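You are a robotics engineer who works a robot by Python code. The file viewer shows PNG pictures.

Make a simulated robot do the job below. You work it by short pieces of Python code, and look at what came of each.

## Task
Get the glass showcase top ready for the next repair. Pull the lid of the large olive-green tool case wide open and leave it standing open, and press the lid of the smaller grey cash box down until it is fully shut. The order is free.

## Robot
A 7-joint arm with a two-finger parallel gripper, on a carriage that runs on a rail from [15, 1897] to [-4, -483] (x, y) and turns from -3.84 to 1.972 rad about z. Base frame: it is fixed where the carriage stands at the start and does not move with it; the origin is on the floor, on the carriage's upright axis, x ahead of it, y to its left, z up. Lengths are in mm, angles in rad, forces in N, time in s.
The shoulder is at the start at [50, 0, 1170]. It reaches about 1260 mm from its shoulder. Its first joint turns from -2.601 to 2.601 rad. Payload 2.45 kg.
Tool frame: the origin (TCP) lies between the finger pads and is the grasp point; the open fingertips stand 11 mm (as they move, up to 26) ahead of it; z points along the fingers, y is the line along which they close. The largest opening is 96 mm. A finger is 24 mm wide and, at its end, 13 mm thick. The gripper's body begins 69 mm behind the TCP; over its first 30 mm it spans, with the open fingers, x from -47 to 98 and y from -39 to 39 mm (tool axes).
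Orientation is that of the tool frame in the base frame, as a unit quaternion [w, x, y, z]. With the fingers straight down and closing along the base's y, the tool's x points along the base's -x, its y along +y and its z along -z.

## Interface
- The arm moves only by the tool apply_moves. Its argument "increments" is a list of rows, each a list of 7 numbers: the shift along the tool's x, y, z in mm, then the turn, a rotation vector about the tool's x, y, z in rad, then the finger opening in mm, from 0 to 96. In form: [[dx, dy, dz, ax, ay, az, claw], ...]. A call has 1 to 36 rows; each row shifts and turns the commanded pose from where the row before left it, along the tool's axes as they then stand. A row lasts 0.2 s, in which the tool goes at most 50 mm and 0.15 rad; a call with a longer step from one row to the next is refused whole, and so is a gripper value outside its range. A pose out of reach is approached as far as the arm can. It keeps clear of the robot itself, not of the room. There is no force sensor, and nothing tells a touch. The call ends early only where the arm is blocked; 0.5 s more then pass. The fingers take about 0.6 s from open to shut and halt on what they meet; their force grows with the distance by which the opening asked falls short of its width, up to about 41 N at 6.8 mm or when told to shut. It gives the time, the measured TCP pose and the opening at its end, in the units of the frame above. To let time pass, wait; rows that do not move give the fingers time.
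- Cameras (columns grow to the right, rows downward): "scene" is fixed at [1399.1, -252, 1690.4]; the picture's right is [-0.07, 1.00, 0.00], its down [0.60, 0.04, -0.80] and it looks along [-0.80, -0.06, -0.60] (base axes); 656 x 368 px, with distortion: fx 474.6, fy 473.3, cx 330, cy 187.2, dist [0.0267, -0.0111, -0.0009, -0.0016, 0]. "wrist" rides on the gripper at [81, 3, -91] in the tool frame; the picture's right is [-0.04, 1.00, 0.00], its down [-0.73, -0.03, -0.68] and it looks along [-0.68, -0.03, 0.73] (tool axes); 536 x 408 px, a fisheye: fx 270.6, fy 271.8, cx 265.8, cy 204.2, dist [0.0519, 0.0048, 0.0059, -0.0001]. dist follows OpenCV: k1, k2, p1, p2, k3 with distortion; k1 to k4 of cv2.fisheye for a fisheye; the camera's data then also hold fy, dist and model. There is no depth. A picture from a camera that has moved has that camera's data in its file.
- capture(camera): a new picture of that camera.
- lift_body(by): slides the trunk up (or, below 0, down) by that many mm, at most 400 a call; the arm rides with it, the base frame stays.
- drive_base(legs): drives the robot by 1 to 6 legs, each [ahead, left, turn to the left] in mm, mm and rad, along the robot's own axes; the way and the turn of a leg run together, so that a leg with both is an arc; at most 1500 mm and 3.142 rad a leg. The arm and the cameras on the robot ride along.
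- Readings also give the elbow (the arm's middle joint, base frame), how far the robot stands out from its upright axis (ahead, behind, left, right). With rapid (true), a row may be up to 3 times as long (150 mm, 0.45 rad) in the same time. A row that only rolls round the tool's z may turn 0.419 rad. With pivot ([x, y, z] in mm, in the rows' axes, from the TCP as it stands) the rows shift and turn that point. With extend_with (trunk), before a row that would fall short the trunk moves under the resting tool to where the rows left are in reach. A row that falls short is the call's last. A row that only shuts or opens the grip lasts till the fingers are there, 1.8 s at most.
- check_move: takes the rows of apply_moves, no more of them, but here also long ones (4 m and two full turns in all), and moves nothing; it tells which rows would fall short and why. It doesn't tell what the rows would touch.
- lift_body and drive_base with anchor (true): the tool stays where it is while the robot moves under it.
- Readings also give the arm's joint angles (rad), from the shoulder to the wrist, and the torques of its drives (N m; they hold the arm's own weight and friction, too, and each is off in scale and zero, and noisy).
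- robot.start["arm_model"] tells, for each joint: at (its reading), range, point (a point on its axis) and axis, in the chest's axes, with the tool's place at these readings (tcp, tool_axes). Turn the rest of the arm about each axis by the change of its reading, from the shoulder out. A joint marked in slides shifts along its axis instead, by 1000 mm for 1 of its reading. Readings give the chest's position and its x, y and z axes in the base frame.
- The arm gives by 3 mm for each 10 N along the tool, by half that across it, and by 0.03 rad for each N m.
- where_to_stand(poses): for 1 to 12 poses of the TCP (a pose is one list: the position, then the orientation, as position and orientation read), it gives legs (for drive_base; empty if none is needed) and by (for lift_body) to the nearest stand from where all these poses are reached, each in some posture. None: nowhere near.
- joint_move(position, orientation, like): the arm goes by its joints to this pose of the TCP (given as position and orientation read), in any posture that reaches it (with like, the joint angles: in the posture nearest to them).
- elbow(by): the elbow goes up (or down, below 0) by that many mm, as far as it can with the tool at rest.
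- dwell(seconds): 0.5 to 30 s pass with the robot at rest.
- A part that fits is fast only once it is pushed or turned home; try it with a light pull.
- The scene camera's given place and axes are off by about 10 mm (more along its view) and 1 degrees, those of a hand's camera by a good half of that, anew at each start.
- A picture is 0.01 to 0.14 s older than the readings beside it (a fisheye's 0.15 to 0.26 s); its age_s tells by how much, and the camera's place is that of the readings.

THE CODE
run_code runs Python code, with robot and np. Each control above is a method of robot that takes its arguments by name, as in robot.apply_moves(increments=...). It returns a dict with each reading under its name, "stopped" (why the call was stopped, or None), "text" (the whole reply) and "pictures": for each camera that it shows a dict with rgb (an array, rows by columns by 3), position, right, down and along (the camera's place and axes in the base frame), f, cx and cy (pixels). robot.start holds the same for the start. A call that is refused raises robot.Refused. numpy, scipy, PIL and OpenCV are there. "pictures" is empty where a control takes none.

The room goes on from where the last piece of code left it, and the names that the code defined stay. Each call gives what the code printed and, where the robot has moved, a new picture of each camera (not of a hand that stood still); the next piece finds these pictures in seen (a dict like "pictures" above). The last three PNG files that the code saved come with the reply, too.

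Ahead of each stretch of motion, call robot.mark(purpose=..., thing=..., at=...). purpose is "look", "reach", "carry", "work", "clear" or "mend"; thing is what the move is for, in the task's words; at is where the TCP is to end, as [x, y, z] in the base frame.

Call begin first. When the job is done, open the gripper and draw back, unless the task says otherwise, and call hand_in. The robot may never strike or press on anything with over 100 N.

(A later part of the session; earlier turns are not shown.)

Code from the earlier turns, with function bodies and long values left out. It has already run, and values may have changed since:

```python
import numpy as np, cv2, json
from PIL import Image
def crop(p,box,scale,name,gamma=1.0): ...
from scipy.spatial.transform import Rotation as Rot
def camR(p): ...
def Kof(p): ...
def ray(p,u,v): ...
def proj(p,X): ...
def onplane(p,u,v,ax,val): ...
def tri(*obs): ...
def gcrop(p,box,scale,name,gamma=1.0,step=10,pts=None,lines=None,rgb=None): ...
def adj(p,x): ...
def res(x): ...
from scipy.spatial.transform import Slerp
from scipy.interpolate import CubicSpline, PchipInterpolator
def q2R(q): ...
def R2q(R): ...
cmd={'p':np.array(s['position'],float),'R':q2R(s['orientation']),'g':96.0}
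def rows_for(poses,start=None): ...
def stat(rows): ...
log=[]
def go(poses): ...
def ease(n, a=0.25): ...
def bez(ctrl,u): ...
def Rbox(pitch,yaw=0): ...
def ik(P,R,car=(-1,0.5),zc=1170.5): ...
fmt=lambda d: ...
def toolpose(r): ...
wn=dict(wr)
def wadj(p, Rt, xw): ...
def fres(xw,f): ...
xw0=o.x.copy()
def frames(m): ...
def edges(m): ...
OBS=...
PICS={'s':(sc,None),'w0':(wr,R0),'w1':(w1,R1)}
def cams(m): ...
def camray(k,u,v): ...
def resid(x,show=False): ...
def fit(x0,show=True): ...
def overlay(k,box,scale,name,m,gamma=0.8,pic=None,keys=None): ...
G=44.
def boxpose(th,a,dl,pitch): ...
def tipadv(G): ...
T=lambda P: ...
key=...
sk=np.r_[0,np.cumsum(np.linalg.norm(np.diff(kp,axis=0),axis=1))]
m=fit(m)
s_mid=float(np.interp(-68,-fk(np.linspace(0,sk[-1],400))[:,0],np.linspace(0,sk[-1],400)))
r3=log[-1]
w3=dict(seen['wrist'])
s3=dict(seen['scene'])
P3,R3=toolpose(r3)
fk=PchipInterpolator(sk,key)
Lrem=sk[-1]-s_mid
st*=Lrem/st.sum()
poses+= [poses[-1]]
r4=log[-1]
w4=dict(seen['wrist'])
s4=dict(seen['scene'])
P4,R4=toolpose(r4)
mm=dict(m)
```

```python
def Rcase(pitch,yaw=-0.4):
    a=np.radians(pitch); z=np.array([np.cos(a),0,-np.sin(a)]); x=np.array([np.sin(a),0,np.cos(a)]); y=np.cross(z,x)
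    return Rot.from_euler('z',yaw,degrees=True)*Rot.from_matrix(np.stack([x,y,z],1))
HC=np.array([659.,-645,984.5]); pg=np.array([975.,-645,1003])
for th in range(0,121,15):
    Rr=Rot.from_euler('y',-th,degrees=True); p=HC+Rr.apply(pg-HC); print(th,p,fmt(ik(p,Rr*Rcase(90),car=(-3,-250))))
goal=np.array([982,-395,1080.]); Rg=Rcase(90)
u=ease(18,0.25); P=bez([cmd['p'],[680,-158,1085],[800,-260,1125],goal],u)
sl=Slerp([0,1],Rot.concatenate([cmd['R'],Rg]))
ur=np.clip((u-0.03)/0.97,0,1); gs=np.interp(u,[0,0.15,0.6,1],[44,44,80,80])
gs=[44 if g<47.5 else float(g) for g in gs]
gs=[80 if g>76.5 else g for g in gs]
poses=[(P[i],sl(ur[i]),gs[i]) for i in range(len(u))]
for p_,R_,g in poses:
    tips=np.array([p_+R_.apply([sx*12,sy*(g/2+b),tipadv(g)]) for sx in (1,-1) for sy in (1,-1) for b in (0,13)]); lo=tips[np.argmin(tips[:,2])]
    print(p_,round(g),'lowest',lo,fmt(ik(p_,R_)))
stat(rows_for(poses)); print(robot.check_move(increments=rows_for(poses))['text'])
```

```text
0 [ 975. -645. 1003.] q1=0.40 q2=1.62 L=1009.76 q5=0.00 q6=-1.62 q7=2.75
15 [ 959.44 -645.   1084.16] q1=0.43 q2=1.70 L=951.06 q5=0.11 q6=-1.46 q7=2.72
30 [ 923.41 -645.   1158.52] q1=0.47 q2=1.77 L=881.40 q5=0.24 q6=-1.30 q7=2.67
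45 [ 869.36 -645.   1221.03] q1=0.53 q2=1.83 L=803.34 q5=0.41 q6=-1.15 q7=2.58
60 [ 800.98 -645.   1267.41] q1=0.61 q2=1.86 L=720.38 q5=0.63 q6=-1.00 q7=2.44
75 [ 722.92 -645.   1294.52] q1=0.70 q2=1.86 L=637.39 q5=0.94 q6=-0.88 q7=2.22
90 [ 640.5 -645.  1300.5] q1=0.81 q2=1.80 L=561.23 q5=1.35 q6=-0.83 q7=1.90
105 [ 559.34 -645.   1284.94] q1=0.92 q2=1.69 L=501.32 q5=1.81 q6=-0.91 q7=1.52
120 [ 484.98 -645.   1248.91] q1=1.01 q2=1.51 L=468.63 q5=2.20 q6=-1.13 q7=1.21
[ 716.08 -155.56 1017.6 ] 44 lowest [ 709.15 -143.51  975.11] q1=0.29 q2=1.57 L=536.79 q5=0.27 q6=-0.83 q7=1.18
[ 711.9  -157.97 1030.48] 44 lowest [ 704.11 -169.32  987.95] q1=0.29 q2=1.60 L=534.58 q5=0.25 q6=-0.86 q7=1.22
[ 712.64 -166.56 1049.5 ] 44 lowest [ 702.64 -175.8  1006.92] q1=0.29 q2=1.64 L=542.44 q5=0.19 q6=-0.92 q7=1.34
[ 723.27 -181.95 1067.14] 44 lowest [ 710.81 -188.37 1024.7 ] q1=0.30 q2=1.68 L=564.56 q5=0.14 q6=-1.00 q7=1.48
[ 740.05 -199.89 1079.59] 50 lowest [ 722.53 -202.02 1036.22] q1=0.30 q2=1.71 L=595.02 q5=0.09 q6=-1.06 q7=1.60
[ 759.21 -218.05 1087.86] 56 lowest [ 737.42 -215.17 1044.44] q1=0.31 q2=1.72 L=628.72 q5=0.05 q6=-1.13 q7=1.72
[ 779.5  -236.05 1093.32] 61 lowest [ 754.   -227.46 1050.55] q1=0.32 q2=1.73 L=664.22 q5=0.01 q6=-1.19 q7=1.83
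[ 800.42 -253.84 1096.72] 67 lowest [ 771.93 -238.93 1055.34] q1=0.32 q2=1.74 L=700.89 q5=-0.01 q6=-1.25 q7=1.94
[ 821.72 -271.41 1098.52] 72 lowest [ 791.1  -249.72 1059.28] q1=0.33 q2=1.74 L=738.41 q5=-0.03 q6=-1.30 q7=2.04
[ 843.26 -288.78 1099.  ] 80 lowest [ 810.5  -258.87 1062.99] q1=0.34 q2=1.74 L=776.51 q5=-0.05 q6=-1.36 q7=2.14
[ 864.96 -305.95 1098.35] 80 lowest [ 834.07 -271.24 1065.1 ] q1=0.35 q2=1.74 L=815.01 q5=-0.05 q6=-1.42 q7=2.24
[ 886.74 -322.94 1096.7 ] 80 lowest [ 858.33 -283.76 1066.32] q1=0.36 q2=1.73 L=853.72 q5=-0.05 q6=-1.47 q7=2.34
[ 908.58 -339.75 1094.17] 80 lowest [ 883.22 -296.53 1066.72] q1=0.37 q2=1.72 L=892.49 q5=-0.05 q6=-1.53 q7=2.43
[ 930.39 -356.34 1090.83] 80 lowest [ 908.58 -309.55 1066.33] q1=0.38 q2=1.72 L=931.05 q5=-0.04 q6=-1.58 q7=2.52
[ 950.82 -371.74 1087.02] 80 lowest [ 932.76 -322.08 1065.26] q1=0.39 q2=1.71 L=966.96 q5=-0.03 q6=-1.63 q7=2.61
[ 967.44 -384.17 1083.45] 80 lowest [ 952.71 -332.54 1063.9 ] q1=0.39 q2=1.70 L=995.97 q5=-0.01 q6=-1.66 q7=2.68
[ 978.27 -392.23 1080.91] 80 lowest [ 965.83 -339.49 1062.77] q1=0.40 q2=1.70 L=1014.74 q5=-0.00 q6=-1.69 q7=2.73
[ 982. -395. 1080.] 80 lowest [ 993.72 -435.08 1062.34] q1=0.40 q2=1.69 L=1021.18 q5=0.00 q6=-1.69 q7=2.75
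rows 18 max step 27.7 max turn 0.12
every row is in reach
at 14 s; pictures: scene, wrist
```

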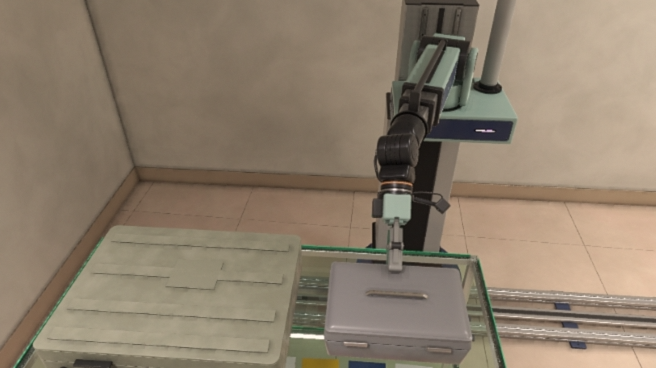

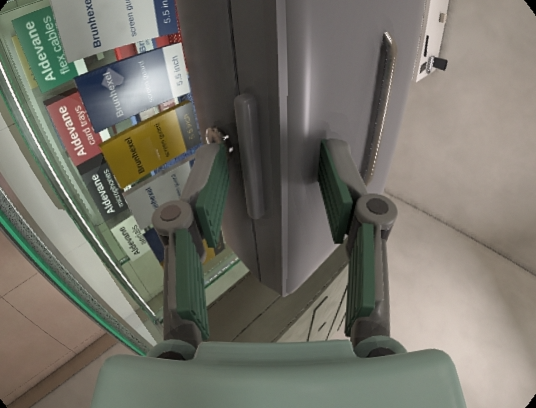

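```python
pc=np.array([700,-160,1072.]); u=ease(5,0.45); Rc=Slerp([0,1],Rot.concatenate([cmd['R'],Rg]))(0.08)
sl=Slerp([0,1],Rot.concatenate([cmd['R'],Rc])); P=bez([cmd['p'],[700,-155.5,1035],pc],u)
robot.mark(purpose='clear',thing='lid of the grey cash box',at=[float(x) for x in pc])
r=go([(P[i],sl(min(1,u[i]**2)),44) for i in range(5)])
u=ease(15,0.25); P=bez([cmd['p'],[770,-235,1125],goal],u); sl=Slerp([0,1],Rot.concatenate([cmd['R'],Rg]))
gs=[44,44,53,62,71,80]+[80]*9
robot.mark(purpose='reach',thing='lid of the olive-green tool case',at=[980,-645,1080])
r=go([(P[i],sl(min(1,u[i])),gs[i]) for i in range(15)])
r5=r; w5=robot.capture(camera='wrist')['pictures']['wrist']; s5=robot.capture(camera='scene')['pictures']['scene']
Image.fromarray(w5['rgb']).resize((1608,1224),Image.BICUBIC).save('a.png')
r6=robot.drive_base(legs=[[0,-250,0]]); print(r6['text'])
```

```text
rows 5 max step 18.6 max turn 0.054
time: 15.4
position: [697.9, -158.6, 1071.6]
orientation: [0.254, 0.706, 0.611, 0.251]
finger_gap: 43.2
joint angles: [0.284, 1.689, 0.035, 0.035, 0.168, -0.976, 1.388]
joint torques: [-0.85, 20.19, 5.43, 4.38, 0.04, 0.97, 0.08]
elbow: [459.2, -123.7, 1218.1]
joints allow a turn about the tool's z of: [1.571, -4.363]
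trunk travel left (down, up): [-675.0, 35.0]
robot x, y, heading: [-1.0, 1.0, 0.002]
stands out: [742.0, 267.0, 2108.0, 694.0]
chest position: [-0.8, -0.1, 1169.4]
chest axes: [[1.0, 0.0, 0.0], [0.0, 1.0, 0.0], [0.0, 0.0, 1.0]]
stopped None
pos err [-2.1  1.4 -0.4] rot err mrad [-1.48  4.16 -0.21]
rows 15 max step 30.4 max turn 0.129
time: 18.9
position: [980.8, -392.6, 1080.2]
orientation: [0.0, 1.0, -0.004, -0.001]
finger_gap: 80.3
joint angles: [0.398, 1.695, 0.279, 0.279, 0.0, -1.696, 2.749]
joint torques: [-0.71, 36.96, 5.54, 4.41, -0.14, 0.14, 0.08]
elbow: [890.1, -354.0, 1287.0]
joints allow a turn about the tool's z of: [0.175, -5.76]
trunk travel left (down, up): [-675.0, 35.0]
robot x, y, heading: [-1.0, 1.0, 0.002]
stands out: [1090.0, 267.0, 2108.0, 694.0]
chest position: [-0.8, -0.1, 1169.4]
chest axes: [[1.0, 0.0, 0.0], [0.0, 1.0, 0.0], [0.0, 0.0, 1.0]]
stopped None
pos err [-1.2  2.4  0.2] rot err mrad [ 0.01  2.   -1.02]
time: 20.9
position: [977.9, -649.1, 1079.8]
orientation: [0.0, 1.0, -0.006, 0.0]
finger_gap: 80.3
joint angles: [0.398, 1.695, 0.279, 0.279, 0.0, -1.695, 2.752]
joint torques: [-0.58, 36.68, 5.37, 4.65, -0.1, 0.12, 0.04]
elbow: [885.0, -609.6, 1286.5]
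trunk travel left (down, up): [-675.0, 35.0]
robot x, y, heading: [-3.9, -254.7, -0.0]
stands out: [1090.0, 267.0, 2361.0, 454.0]
chest position: [-1.8, -252.8, 1170.7]
chest axes: [[1.0, -0.0039, -0.0001], [0.0039, 1.0, 0.0], [0.0001, 0.0, 1.0]]
at 21 s; pictures: scene, wrist, a.png
```

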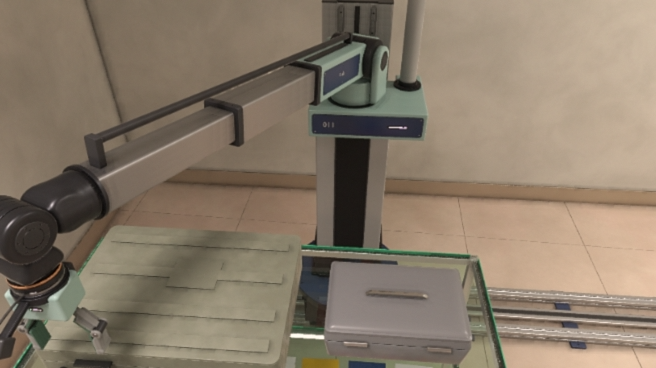

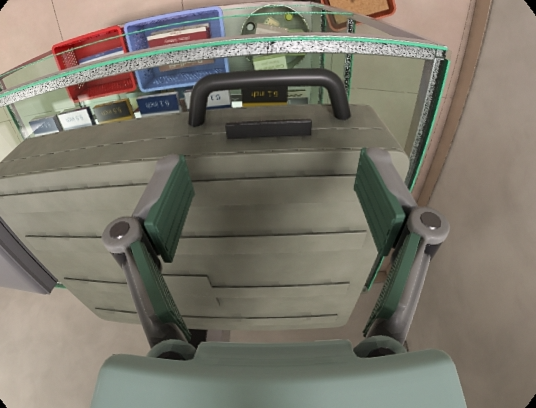

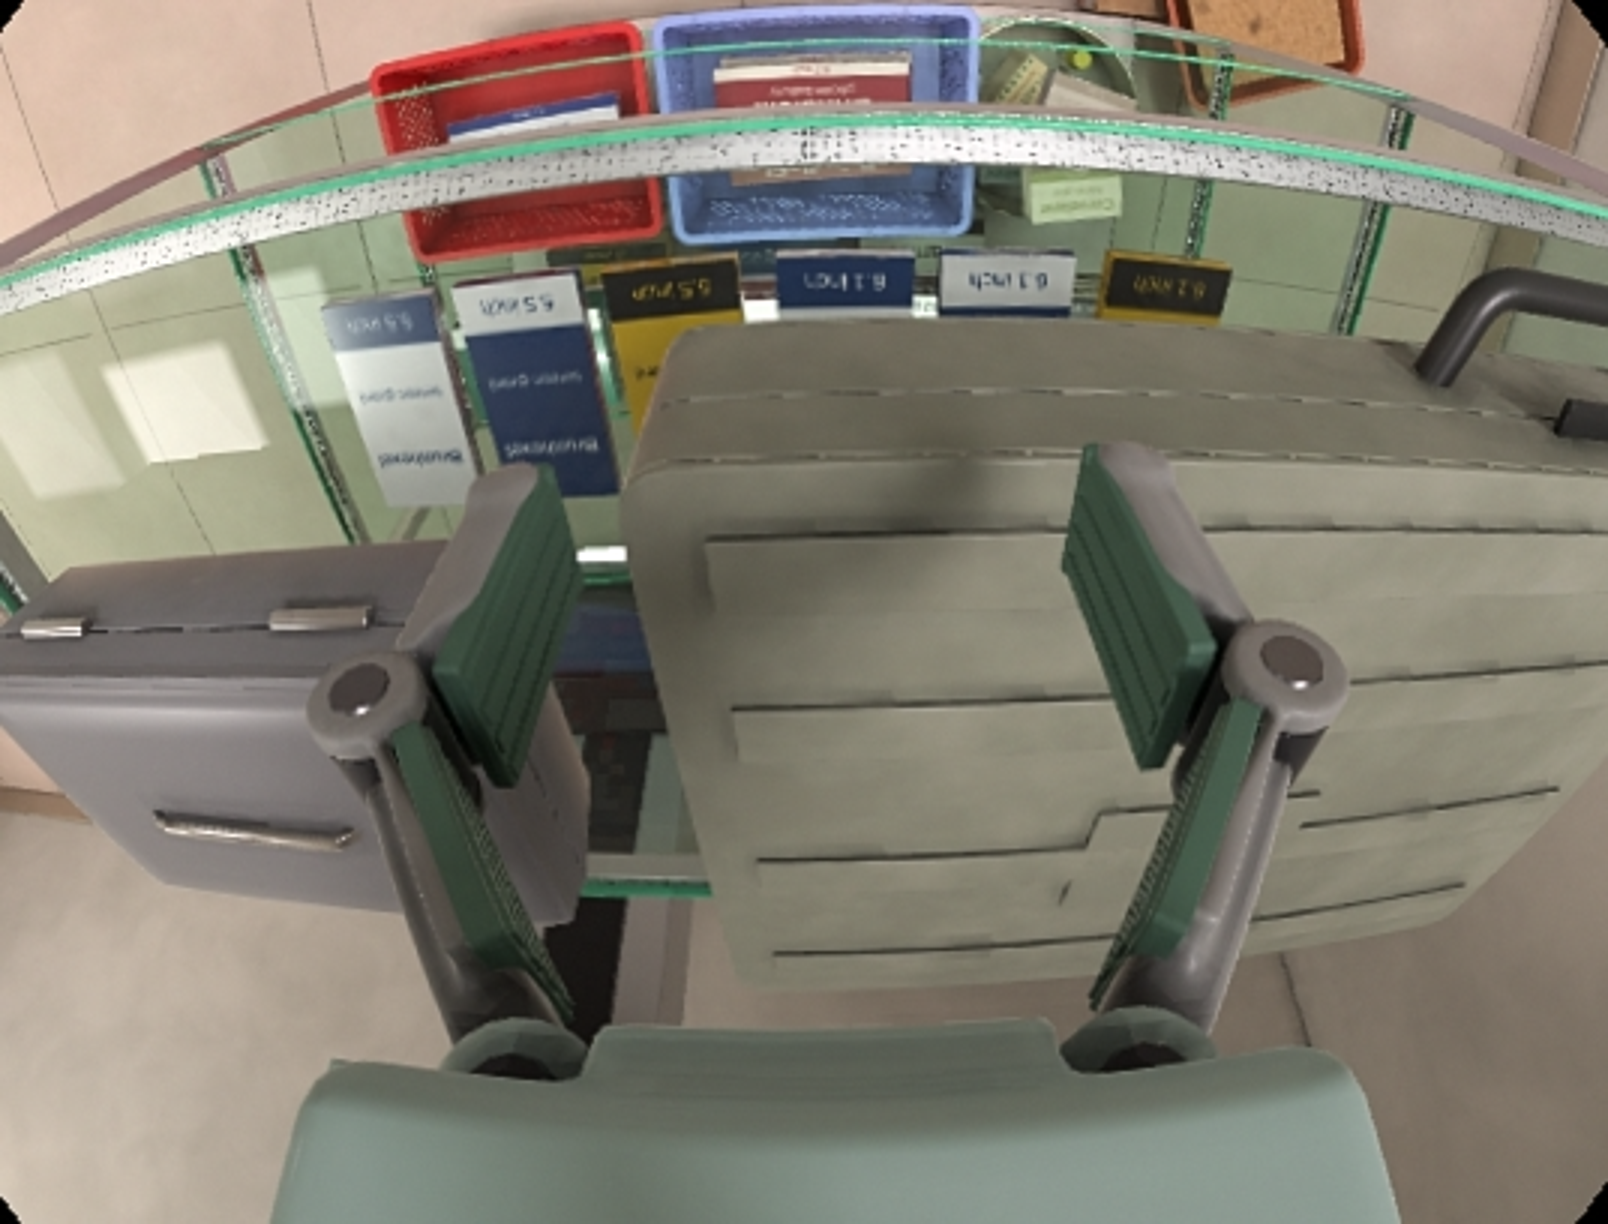

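```python
w6=dict(seen['wrist']); s6=dict(seen['scene']); P5,R5=toolpose(r5); P6,R6=toolpose(r6)
PICS['w5']=(w5,R5); PICS['w6']=(w6,R6)
print(R5.inv().apply(w5['position']-P5),R6.inv().apply(w6['position']-P6))
gcrop(w6,(160,55,420,200),7,'a.png',0.55); gcrop(w5,(440,70,536,180),10,'b.png',0.55); overlay('w6',(0,0,536,408),3,'c.png',mm,keys='c')
```

```text
[ 82.04   2.54 -90.46] [ 81.14   2.63 -90.  ]
at 21 s; pictures: a.png, b.png, c.png
```

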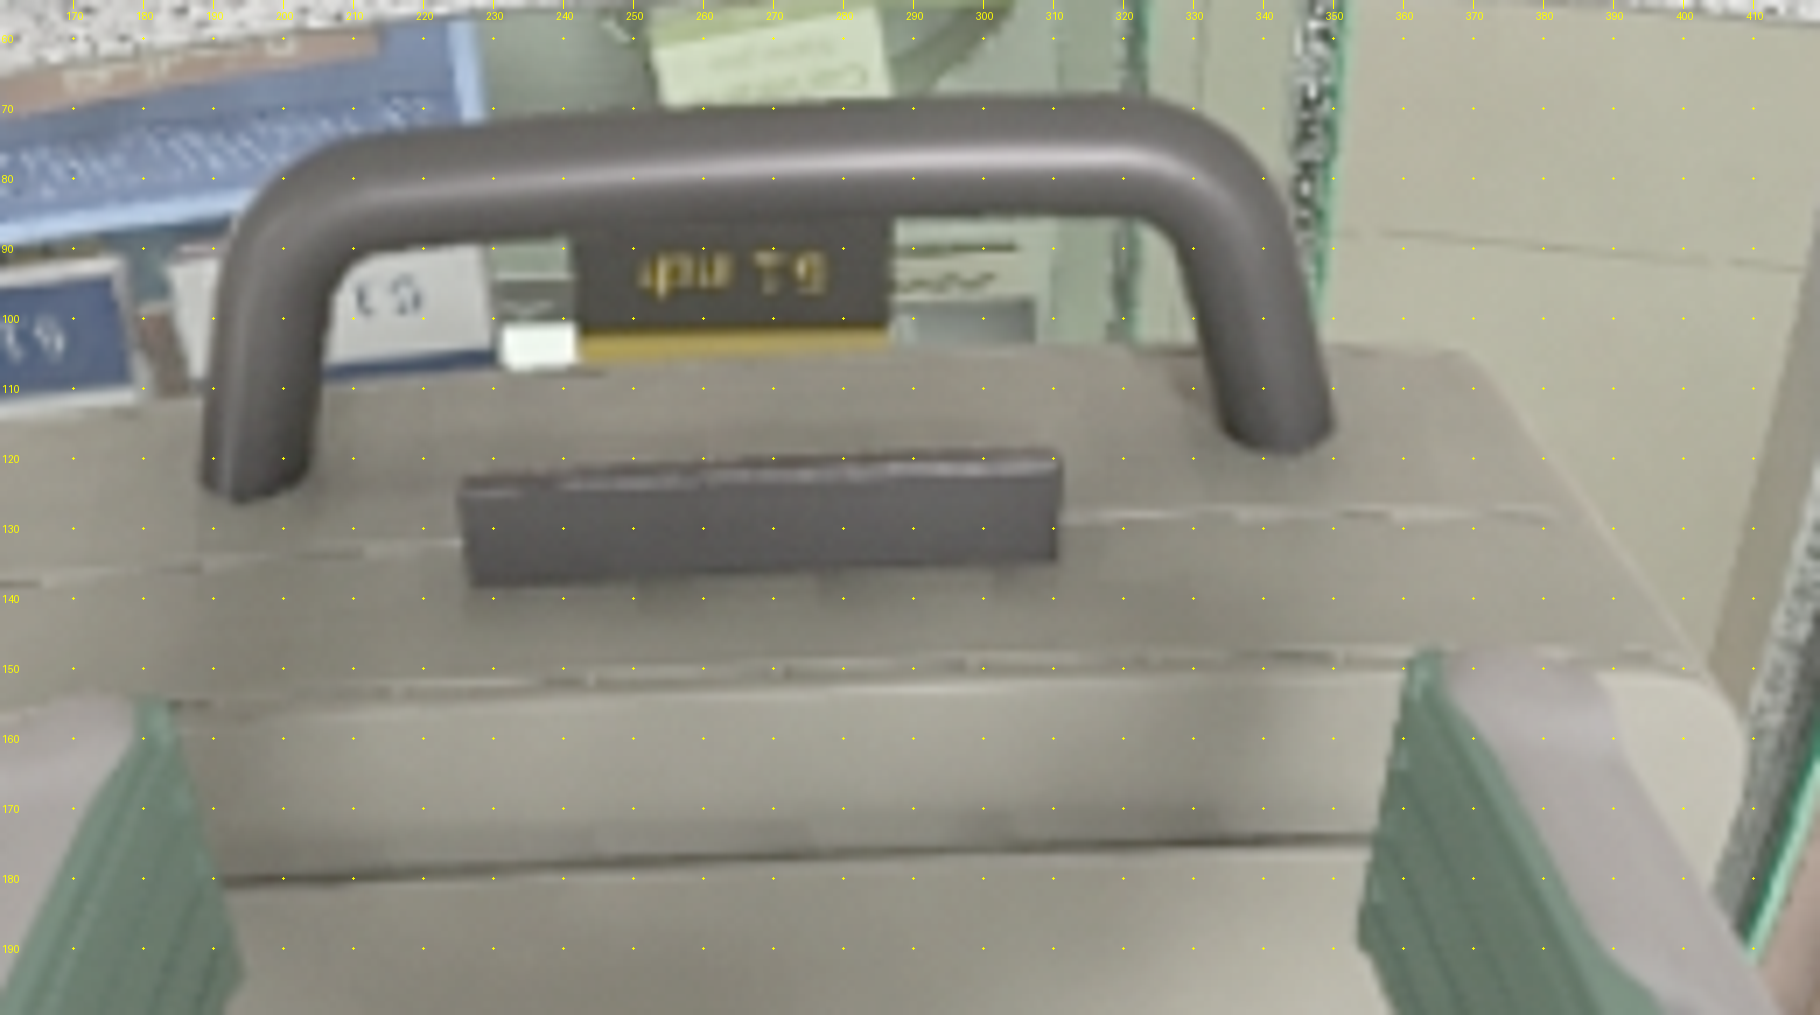

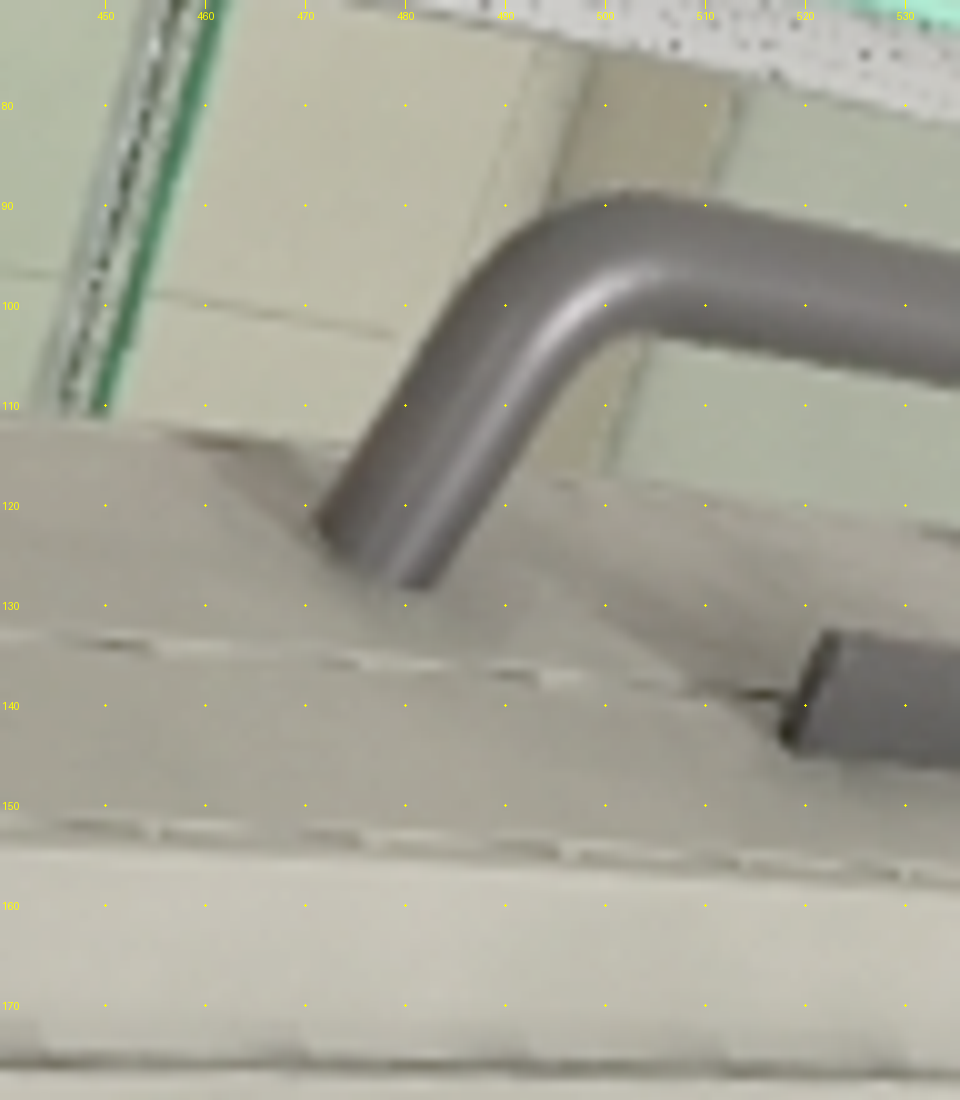

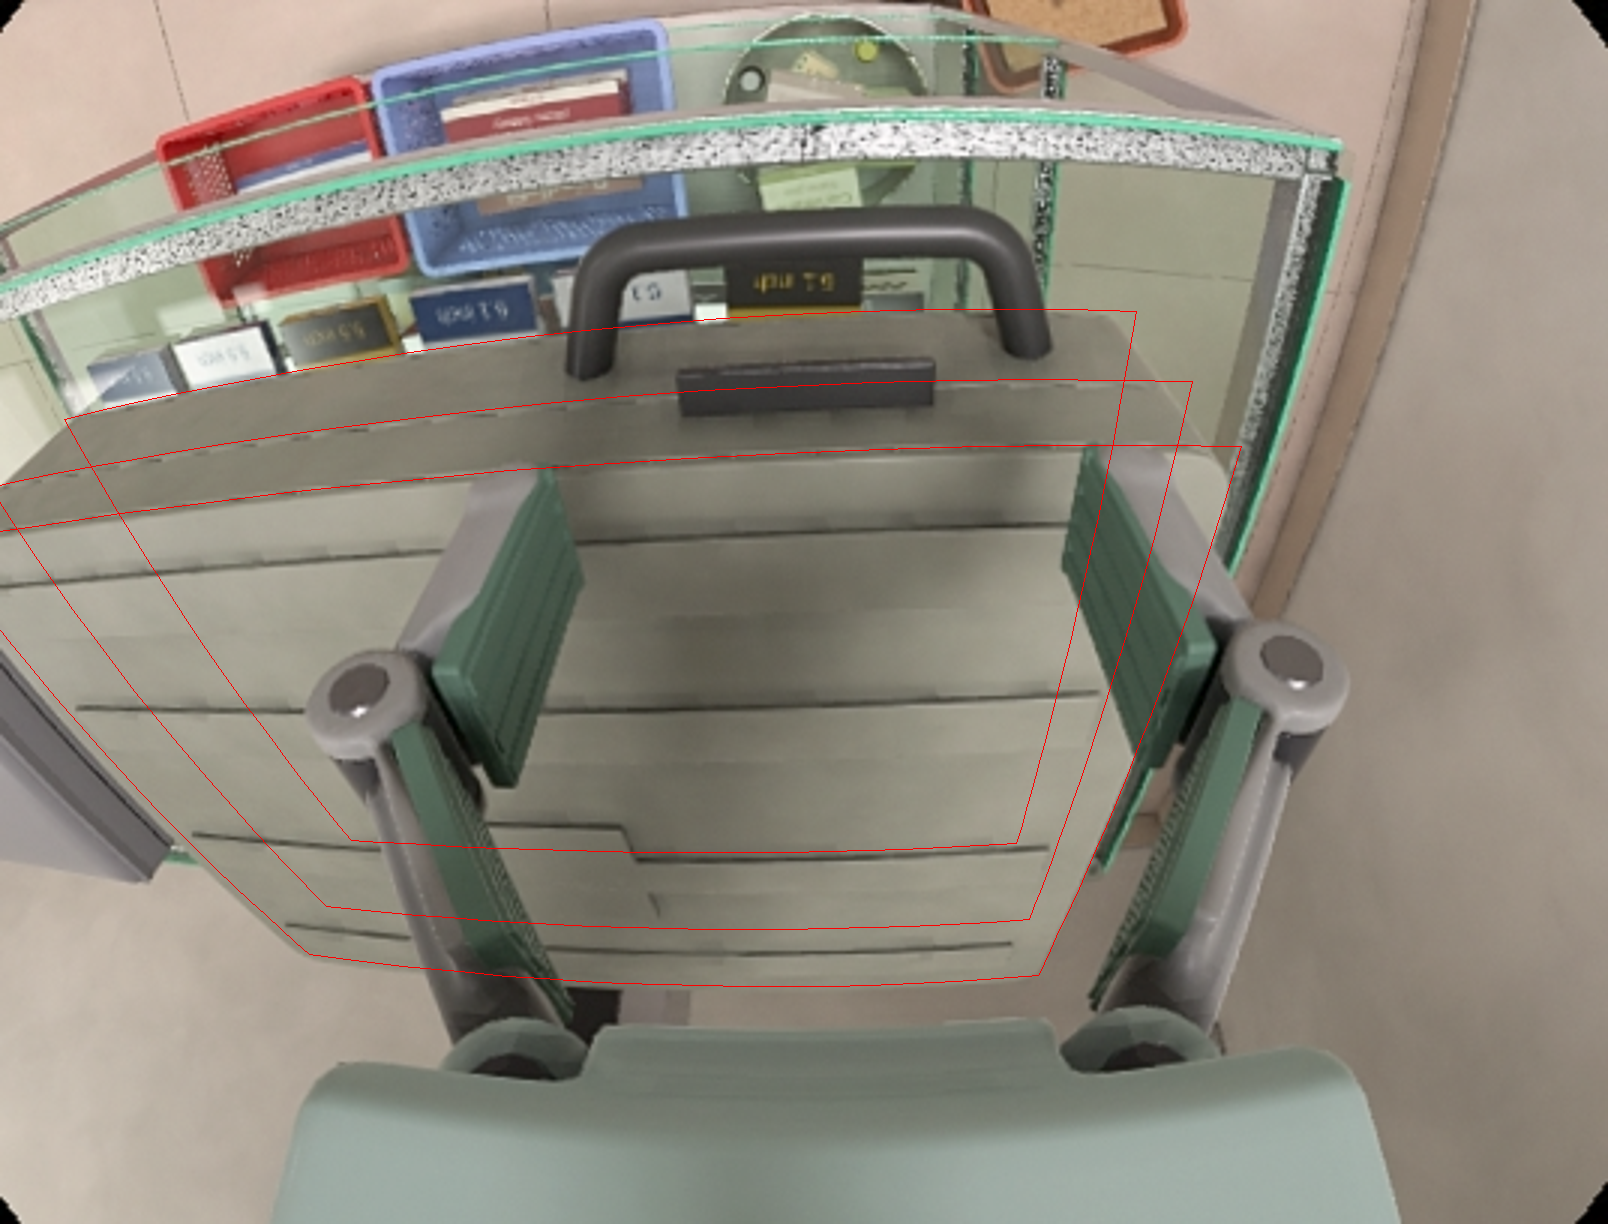

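```python
OBS['w6']={'cbF':[(180,112.2),(235,107),(310,103.8),(360,104.5)],'csF':[(165,137.6),(215,132.8),(320,128.3),(370,127.8)],'ctF':[(200,156.5),(250,153),(300,150.7),(350,149.8)],'ctB':[(250,329.7),(300,329.5)],'ctL':[(358,304.5)]}
OBS['w5']={'csF':[(450,133.8),(490,137),(230,134),(320,130.5)],'ctF':[(450,153.5),(520,157),(240,154),(330,152)],'cbF':[(450,112),(520,120.5),(260,107),(340,106)],'ctB':[(260,329.5),(350,327)],'ctR':[(212,200),(235,295)]}
m=fit(m)
Q,_,xw_=cams(m); C,B,L=frames(m)
print('front',C(1,-0.5,m['zseam']),'back',C(-1,-0.5,m['zseam']))
print('root top +y',tri((Q['w6'],226.8,138.3),(Q['w5'],519.5,144.8)),tri((Q['w6'],226.8,138.3),(Q['w5'],519.5,144.8),(Q['s'],111,361)))
print('outer top +y',tri((Q['w6'],225.3,124.5),(Q['w5'],523.8,133.3)))
print('outer bot +y',tri((Q['w6'],225.7,122.8),(Q['w5'],521.8,132.5)))
print('root top -y',tri((Q['w6'],310.3,134.6),(Q['s'],75.5,358.7)),'outer',tri((Q['w6'],311,120.5),(Q['s'],72.5,365.7)))
print('handle root',tri((Q['w6'],196,122.5),(Q['w5'],477,124.5)))
xf=C(1,-0.5,0)[0]
for uv in [(226.8,138.3),(310.3,134.6),(196,122.5),(342,116),(195,126),(343,119.5)]: print(uv,onplane(Q['w6'],*uv,0,xf))
zt_=onplane(Q['w6'],226.8,138.3,0,xf)[2]
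for uv in [(225.3,124.5),(311,120.5)]: print(uv,onplane(Q['w6'],*uv,2,zt_))
pts=[P6+R6.apply([sx*11.3,sy*40.15,tipadv(80.3)]) for sx in (1,-1) for sy in (1,-1)]
print(proj(Q['w6'],pts),'obs (360.5,148),(183.5,155),(353.5,189),(194.3,193.5)')
```

```text
sx=0.005±0.002 sy=0.008±0.003 sz=-0.010±0.002 tx=-9.0±1.8 ty=12.6±2.3 tz=-8.0±3.6 wx=0.013±0.002 wy=-0.004±0.002 wz=0.013±0.001 ux=-7.2±0.4 uy=-2.3±0.3 uz=5.2±1.6 hw=11.4±0.3 zt=9.2±1.6 zb=-33.1±1.6 kx=10.5±1.3 ky=62.2±1.2 kz=-35.3±1.9 d1=36.7±4.1 d2=93.1±3.7 zr=1045.9±6.6 zg=937.2±1.6 gx=606.0±1.2 gyaw=-0.019±0.005 cx=809.2±0.5 cy=-543.9±0.9 cyaw=-0.007±0.001 D=300.2±1.2 W=402.5±1.5 ztop=1015.1±1.5 zseam=984.1±1.6 bx=812.6±0.9 by=-154.4±0.9 byaw=-0.009±0.003 d=166.3±1.0 w=247.4±1.5 zrim=987.7±1.7 th=1.844±0.004 t=24.4±0.4 ho=0.6±0.8
s ctB [-0.47  0.35]
s ctL [-0.11 -0.4 ]
s ctF [-0.11  0.19  0.73]
s ctR [0.44 0.75]
s csF [0.43 0.63]
s g [0.46 0.52]
s brF [0.31 0.1 ]
s brL [0.37 0.28]
s brR [-1.16 -0.23]
s lrF [-0.6  -0.18]
s ltF [0.05 0.03]
s ltB [-0.23 -0.37]
s lfL [-0.05]
s lfR [-0.52]
s ltR [-1.4  -1.26]
w0 g [ 0.66 -0.8  -0.79]
w0 cbB [ 0.35  0.5   0.18 -0.29]
w0 csB [ 0.37 -0.62 -0.58]
w0 ctB [ 0.24 -0.19]
w0 ctR [1.84 1.12]
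w0 bbF [ 0.62 -0.12]
w0 brF [-0.57 -1.16]
w0 brB [0.65 0.04]
w1 brF [-0.17 -0.24  0.18]
w1 brL [-0.39 -0.09]
w1 brB [1.36 1.32 0.95]
w1 lrF [2.75 3.11 2.3  1.79]
w1 ltF [2.48 3.68 2.13]
w1 lfL [ 0.72 -0.96]
w1 lrL [-0.88 -0.51]
w1 cbR [0.22 0.23]
w1 csR [0.42 0.12]
w1 ctR [0.61 0.7 ]
w1 ctF [ 0.31 -0.32]
w1 ctL [-1.16 -2.29]
w2 lrF [-1.73 -1.84 -0.96 -0.5 ]
w2 ltF [-0.41 -0.29 -1.55]
w2 lfL [ 0.41 -1.65]
w2 brF [-0.05  0.36]
w2 brL [0.51 0.15]
w2 brB [-1.06 -1.75]
w2 csR [-0.47]
w2 ctR [0.63 0.11]
w2 ctF [-0.85]
w6 cbF [ 0.24  0.43  0.4  -0.14]
w6 csF [-0.33  0.05 -0.08  0.37]
w6 ctF [-0.83 -0.26  0.11  0.09]
w6 ctB [ 0.32 -0.32]
w6 ctL [0.98]
w5 csF [-0.19 -0.44 -0.65 -0.28]
w5 ctF [ 0.12 -0.03  0.9   0.27]
w5 cbF [-0.37 -0.67  0.4  -0.02]
w5 ctB [ 0.19 -0.92]
w5 ctR [-1.52 -3.25]
robot [ 0.28  1.29 -0.95  0.8  -0.38  0.53 -0.41  0.02  0.14 -0.43 -1.49 -0.07 -1.09 -0.08  0.16 -1.88 -0.75 -1.36]
fingers [-0.78 -0.65  1.08  0.18 -0.44 -1.06  1.27 -0.61  1.13 -0.57 -2.12  0.83  1.12  0.32 -2.48  2.03 -0.34 -1.01 -0.22  0.94 -0.07 -1.2  -0.54]
front [ 958.58 -645.65  984.08] back [ 658.36 -643.47  984.08]
root top +y (array([ 958.59, -614.23,  993.95]), [0.2, 0.2]) (array([ 959.28, -615.29,  994.39]), [0.9, 1.4, 2.0])
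outer top +y (array([ 969.46, -614.57,  992.7 ]), [0.2, 0.2])
outer bot +y (array([ 969.15, -614.48,  990.14]), [0.2, 0.2])
root top -y (array([ 961.32, -673.4 ,  998.15]), [0.4, 0.4]) outer (array([ 970.85, -674.25,  994.33]), [1.0, 1.0])
handle root (array([ 958.94, -583.84,  962.09]), [0.1, 0.1])
(226.8, 138.3) [ 958.58 -614.15  993.41]
(310.3, 134.6) [ 958.58 -673.93  994.04]
(196, 122.5) [ 958.58 -583.67  961.65]
(342, 116) [ 958.58 -703.75  963.59]
(195, 126) [ 958.58 -584.34  968.24]
(343, 119.5) [ 958.58 -703.09  970.17]
(225.3, 124.5) [ 969.63 -614.7   993.41]
(311, 120.5) [ 969.32 -674.21  993.41]
[[364.11 147.84]
 [187.   153.96]
 [356.45 186.7 ]
 [197.25 191.72]] obs (360.5,148),(183.5,155),(353.5,189),(194.3,193.5)
at 21 s; pictures: none, as the robot has not moved
```

```python
cmd['p']=np.array([979.1,-651.5,1079.6]); cmd['R']=Rcase(90,-0.63)
pg=np.array([974.3,-647.3,1000.]); Rg=Rcase(93,-0.4)
u=ease(7,0.45); sl=Slerp([0,1],Rot.concatenate([cmd['R'],Rg])); P=bez([cmd['p'],[977,-647.5,1040],pg],u)
robot.mark(purpose='reach',thing='lid of the olive-green tool case',at=[974,-646,1000])
r=go([(P[i],sl(min(1,u[i])),80) for i in range(7)])
```

```text
rows 7 max step 17.0 max turn 0.011
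time: 22.7
position: [973.6, -646.5, 999.8]
orientation: [0.002, 1.0, -0.005, -0.027]
finger_gap: 80.3
joint angles: [0.393, 1.616, 0.279, 0.279, -0.023, -1.663, 2.756]
joint torques: [-0.67, 36.51, 2.34, 2.19, -0.1, 0.1, 0.02]
elbow: [892.6, -607.0, 1210.5]
joints allow a turn about the tool's z of: [0.175, -5.76]
trunk travel left (down, up): [-675.0, 35.0]
robot x, y, heading: [-1.8, -257.4, -0.002]
stands out: [1092.0, 267.0, 2361.0, 451.0]
chest position: [-2.8, -254.1, 1170.6]
chest axes: [[1.0, -0.0038, 0.0], [0.0038, 1.0, 0.0], [0.0, 0.0, 1.0]]
stopped None
pos err [-0.7  0.8 -0.2] rot err mrad [-4.25  1.64 -2.91]
at 23 s; pictures: scene, wrist
```

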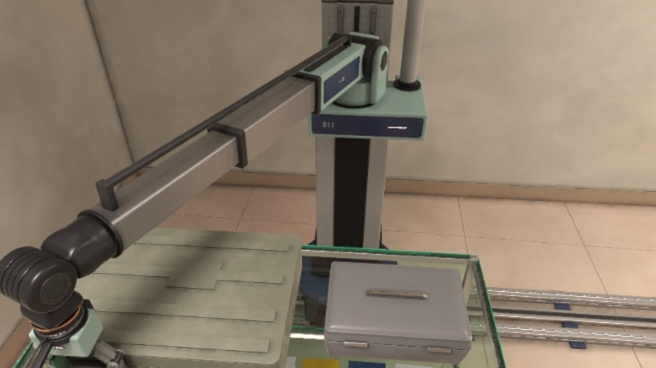

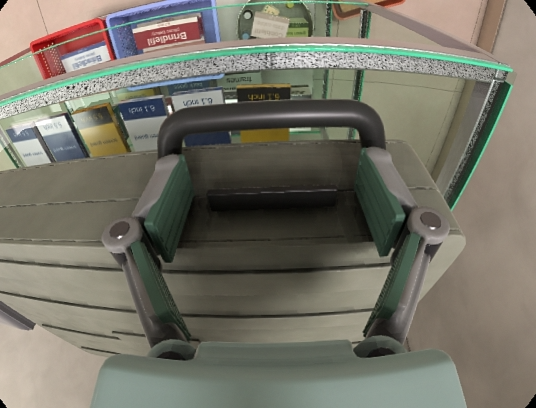

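```python
r7=log[-1]; w7=dict(seen['wrist']); s7=dict(seen['scene']); P7,R7=toolpose(r7); PICS['w7']=(w7,R7)
gcrop(w7,(140,130,410,275),7,'a.png',0.42)
```

```text
at 23 s; pictures: a.png
```

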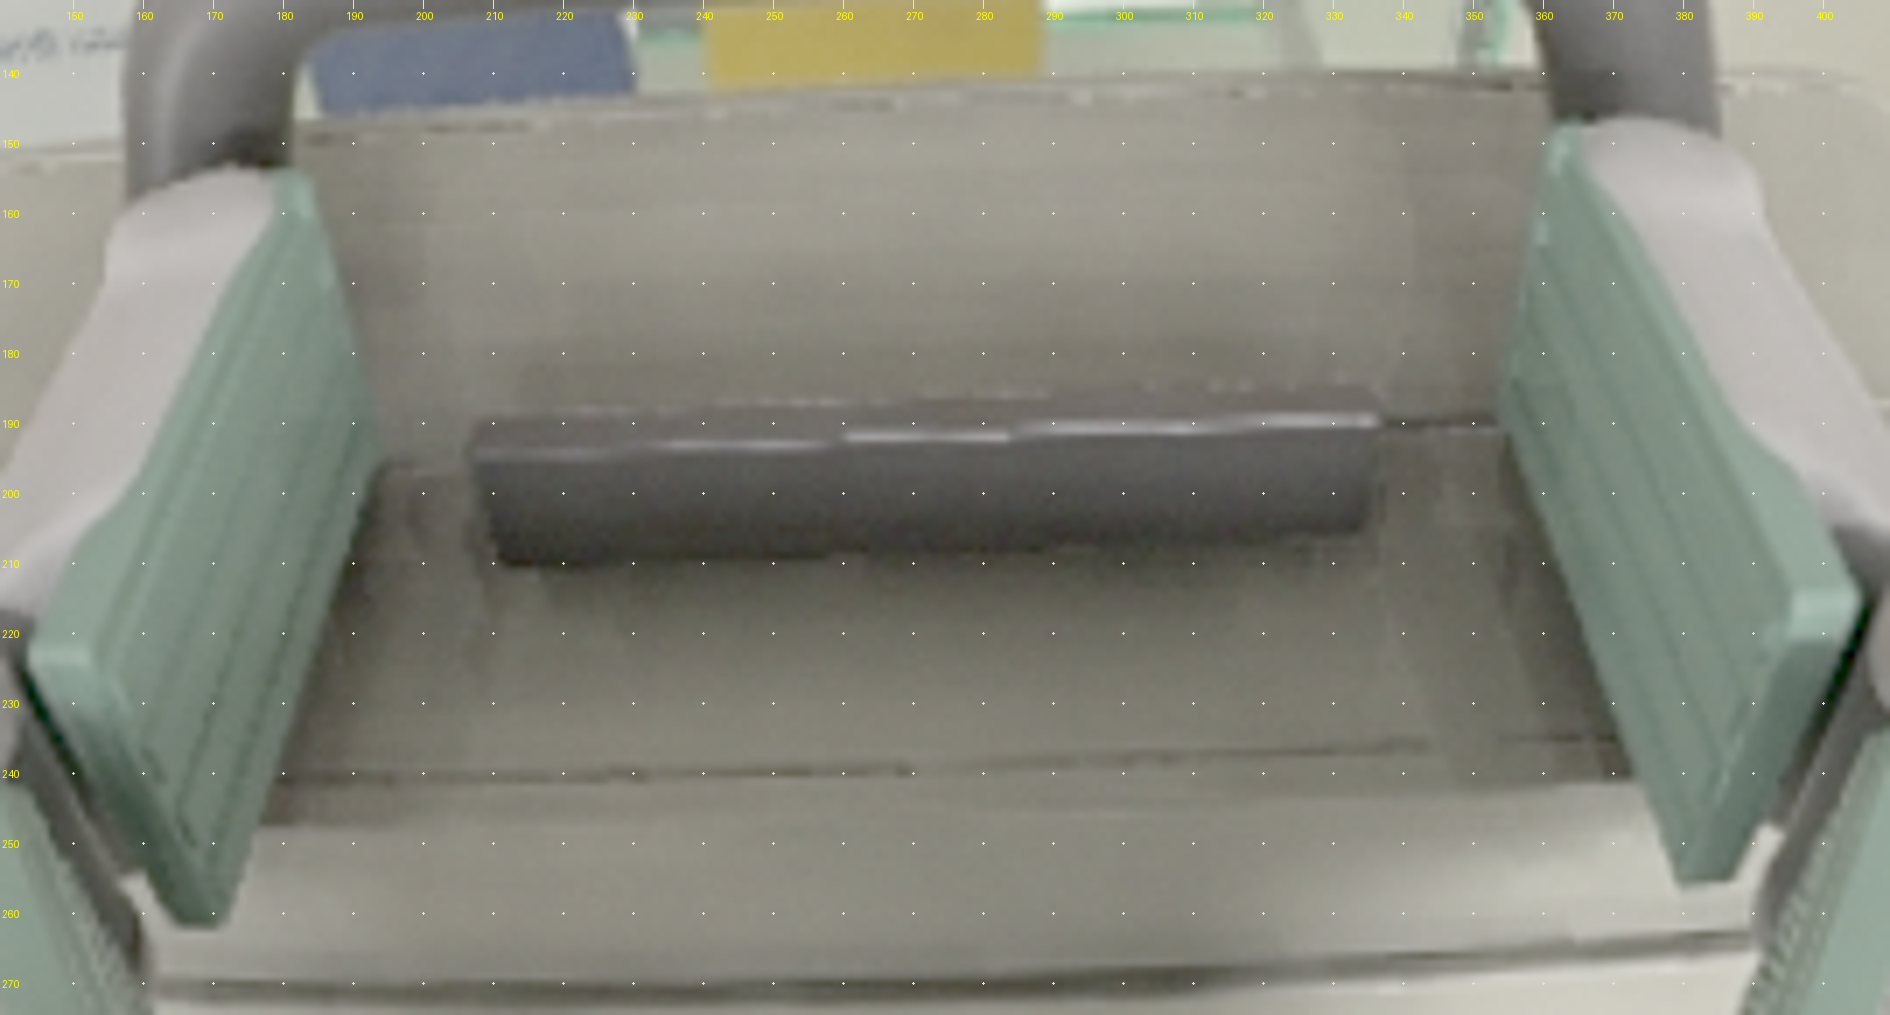

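```python
def pair(q,a,b,width):
    # two points that differ only in y by width (tool frame)
    o,d1=ray(q,*a); _,d2=ray(q,*b)
    A=np.stack([-d1,d2],1); t,*_=np.linalg.lstsq(A,np.array([0,width,0.]),rcond=None); return o+t[0]*d1,o+t[1]*d2
for nm,xw in (('fingers',xw0[:6]),('joint',xw_)):
    q=adj(wn,xw); print(nm)
    print(' tab root top',*pair(q,(210.7,210.5),(334.3,205.5),59.7))
    print(' tab outer top',*pair(q,(206.3,194.8),(336.8,189.8),59.7))
    print(' tab outer bot',*pair(q,(207.5,189.5),(335.5,184.5),59.7))
    print(' pad tip near',*pair(q,(184,155.5),(360.3,148.5),80.3))
    print(' pad tip far',*pair(q,(194.5,194.5),(353.3,188.5),80.3))
    print(' pad base far',*pair(q,(171.3,261.5),(379.3,255.8),80.3))
Q,_,_=cams(m)
print(tri((Q['w6'],226.8,138.3),(Q['w5'],519.5,144.8),(Q['w7'],210.7,210.5)),tri((Q['w6'],311,120.5),(Q['w7'],336.8,189.8)))
print('tool frame',R7.inv().apply(np.array([958.6,-614.3,993.6])-P7),R7.inv().apply(np.array([969.4,-674.2,993.4])-P7))
```

```text
fingers
 tab root top [-15.23 -30.69   8.37] [-14.82  29.01   8.74]
 tab outer top [ -5.05 -30.84   7.99] [-4.78 28.86  8.21]
 tab outer bot [ -4.72 -30.81  11.46] [-4.43 28.89 11.69]
 pad tip near [ 10.79 -40.27  17.57] [11.12 40.03 17.76]
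 pad tip far [-12.2  -40.09  17.36] [-11.86  40.21  17.64]
 pad base far [ -9.52 -40.28 -26.37] [ -9.53  40.02 -26.4 ]
joint
 tab root top [-15.37 -30.73   6.39] [-14.8   28.96   6.93]
 tab outer top [ -5.17 -30.84   6.25] [-4.75 28.86  6.6 ]
 tab outer bot [ -4.92 -30.84   9.74] [-4.49 28.85 10.09]
 pad tip near [ 10.47 -40.38  16.23] [10.89 39.92 16.49]
 pad tip far [-12.57 -40.29  15.46] [-12.03  40.    15.91]
 pad base far [ -8.94 -39.99 -28.32] [ -8.67  40.31 -27.93]
(array([ 958.81, -614.1 ,  993.6 ]), [0.1, 0.6, 0.8]) (array([ 968.7 , -674.43,  992.09]), [0.0, 0.0])
tool frame [-14.97 -32.08   6.88] [-3.57 27.71  6.72]
at 23 s; pictures: none, as the robot has not moved
```

```python
pn=cmd['p']+cmd['R'].apply([-2.1,-0.8,0])
r=go([(cmd['p']+(pn-cmd['p'])*0.6,cmd['R'],72),(pn,cmd['R'],64),(pn,cmd['R'],0),(pn,cmd['R'],0)])
r8=r; w8=robot.capture(camera='wrist')['pictures']['wrist']
gcrop(w8,(140,130,410,275),6,'a.png',0.42)
P8,R8=toolpose(r8); pG,RG=cmd['p'].copy(),cmd['R']
axis=Rot.from_euler('z',-0.4,degrees=True).apply([0,-1,0]); HC=np.array([657.6,-643.5,984.3])+(pG-P8)*[1,0,1]*0.5
def casepose(th):
    Rr=Rot.from_rotvec(axis*np.radians(th)); return HC+Rr.apply(pG-HC),Rr*RG
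if 54<r8['finger_gap']<61.5:
    robot.mark(purpose='work',thing='lid of the olive-green tool case',at=[float(x) for x in casepose(100)[0]])
    r=go([(*casepose(14*ui),0) for ui in ease(8,0.45)])
```

```text
rows 4 max step 1.3 max turn 0.0
time: 24.0
position: [972.6, -646.6, 1000.0]
orientation: [0.001, 1.0, -0.006, -0.025]
finger_gap: 59.0
joint angles: [0.393, 1.618, 0.278, 0.278, -0.021, -1.662, 2.754]
joint torques: [0.4, 36.02, 0.28, -0.33, -0.29, -0.5, 0.01]
elbow: [890.0, -606.4, 1211.4]
joints allow a turn about the tool's z of: [0.175, -5.76]
trunk travel left (down, up): [-675.0, 35.0]
robot x, y, heading: [-1.8, -257.4, -0.002]
stands out: [1090.0, 267.0, 2361.0, 440.0]
chest position: [-2.6, -254.1, 1170.6]
chest axes: [[1.0, -0.0038, -0.0002], [0.0038, 1.0, 0.0], [0.0002, 0.0, 1.0]]
stopped None
pos err [ 0.39 -0.11 -0.11] rot err mrad [-2.32 -2.36 -4.96]
rows 8 max step 14.2 max turn 0.045
time: 26.0
position: [957.1, -645.2, 1075.1]
orientation: [0.002, 0.995, -0.006, 0.096]
finger_gap: 59.0
joint angles: [0.417, 1.693, 0.25, 0.25, 0.073, -1.518, 2.735]
joint torques: [-2.57, 38.18, 5.44, 4.59, 0.62, 0.47, 0.01]
elbow: [824.6, -601.3, 1276.4]
joints allow a turn about the tool's z of: [0.175, -5.585]
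trunk travel left (down, up): [-675.0, 35.0]
robot x, y, heading: [-1.8, -257.4, -0.002]
stands out: [1048.0, 267.0, 2361.0, 440.0]
chest position: [-2.7, -254.4, 1170.6]
chest axes: [[1.0, -0.004, -0.0001], [0.004, 1.0, 0.0002], [0.0001, -0.0002, 1.0]]
stopped None
pos err [-1.95  1.19 -0.7 ] rot err mrad [-2.83 -0.37 -5.35]
at 26 s; pictures: scene, wrist, a.png
```

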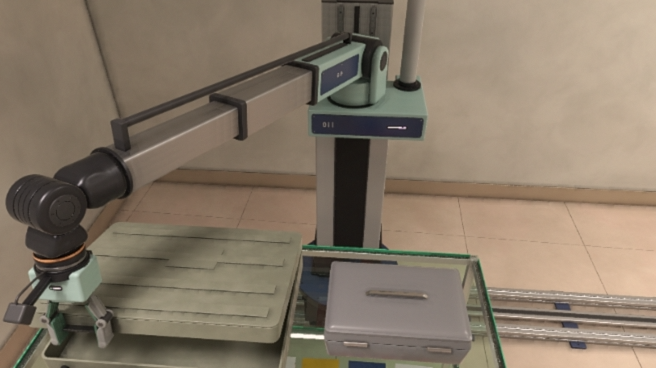

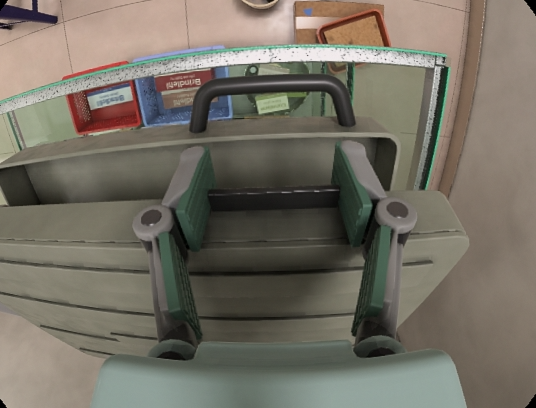

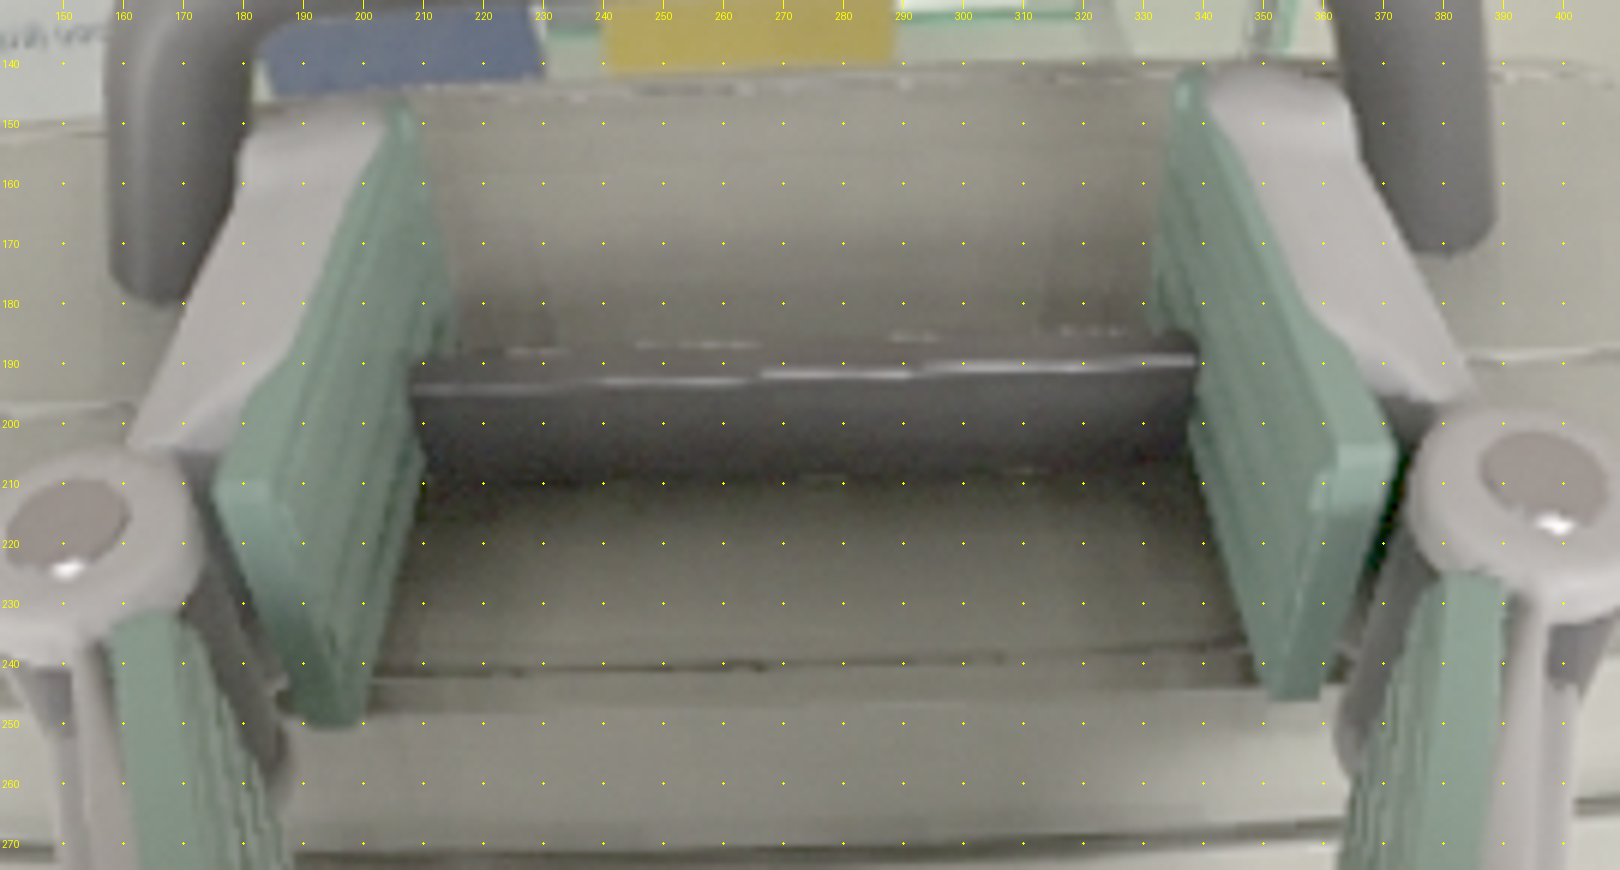

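```python
r9=log[-1]; w9=dict(seen['wrist']); s9=dict(seen['scene'])
gcrop(w9,(140,130,410,275),6,'a.png',0.42)
poses=[(*casepose(14+(92-14)*ui),0) for ui in ease(26,0.22)]
rows=rows_for(poses); stat(rows); print(robot.check_move(increments=rows)['text'])
for p_,R_,g in poses[::5]: print(p_,fmt(ik(p_,R_,car=(-2.7,-254.4))))
```

```text
rows 26 max step 19.6 max turn 0.062
every row is in reach
[ 958.25 -646.39 1078.4 ] q1=0.42 q2=1.70 L=959.64 q5=0.08 q6=-1.51 q7=2.73
[ 927.89 -646.18 1146.19] q1=0.46 q2=1.76 L=897.23 q5=0.19 q6=-1.37 q7=2.69
[ 865.24 -645.74 1221.33] q1=0.53 q2=1.83 L=803.68 q5=0.37 q6=-1.18 q7=2.60
[ 782.58 -645.16 1273.64] q1=0.62 q2=1.87 L=702.73 q5=0.64 q6=-1.00 q7=2.43
[ 687.95 -644.5  1298.08] q1=0.74 q2=1.86 L=602.97 q5=1.03 q6=-0.87 q7=2.15
[ 630.67 -644.1  1298.43] q1=0.81 q2=1.81 L=550.08 q5=1.32 q6=-0.84 q7=1.91
at 26 s; pictures: scene, wrist, a.png
```

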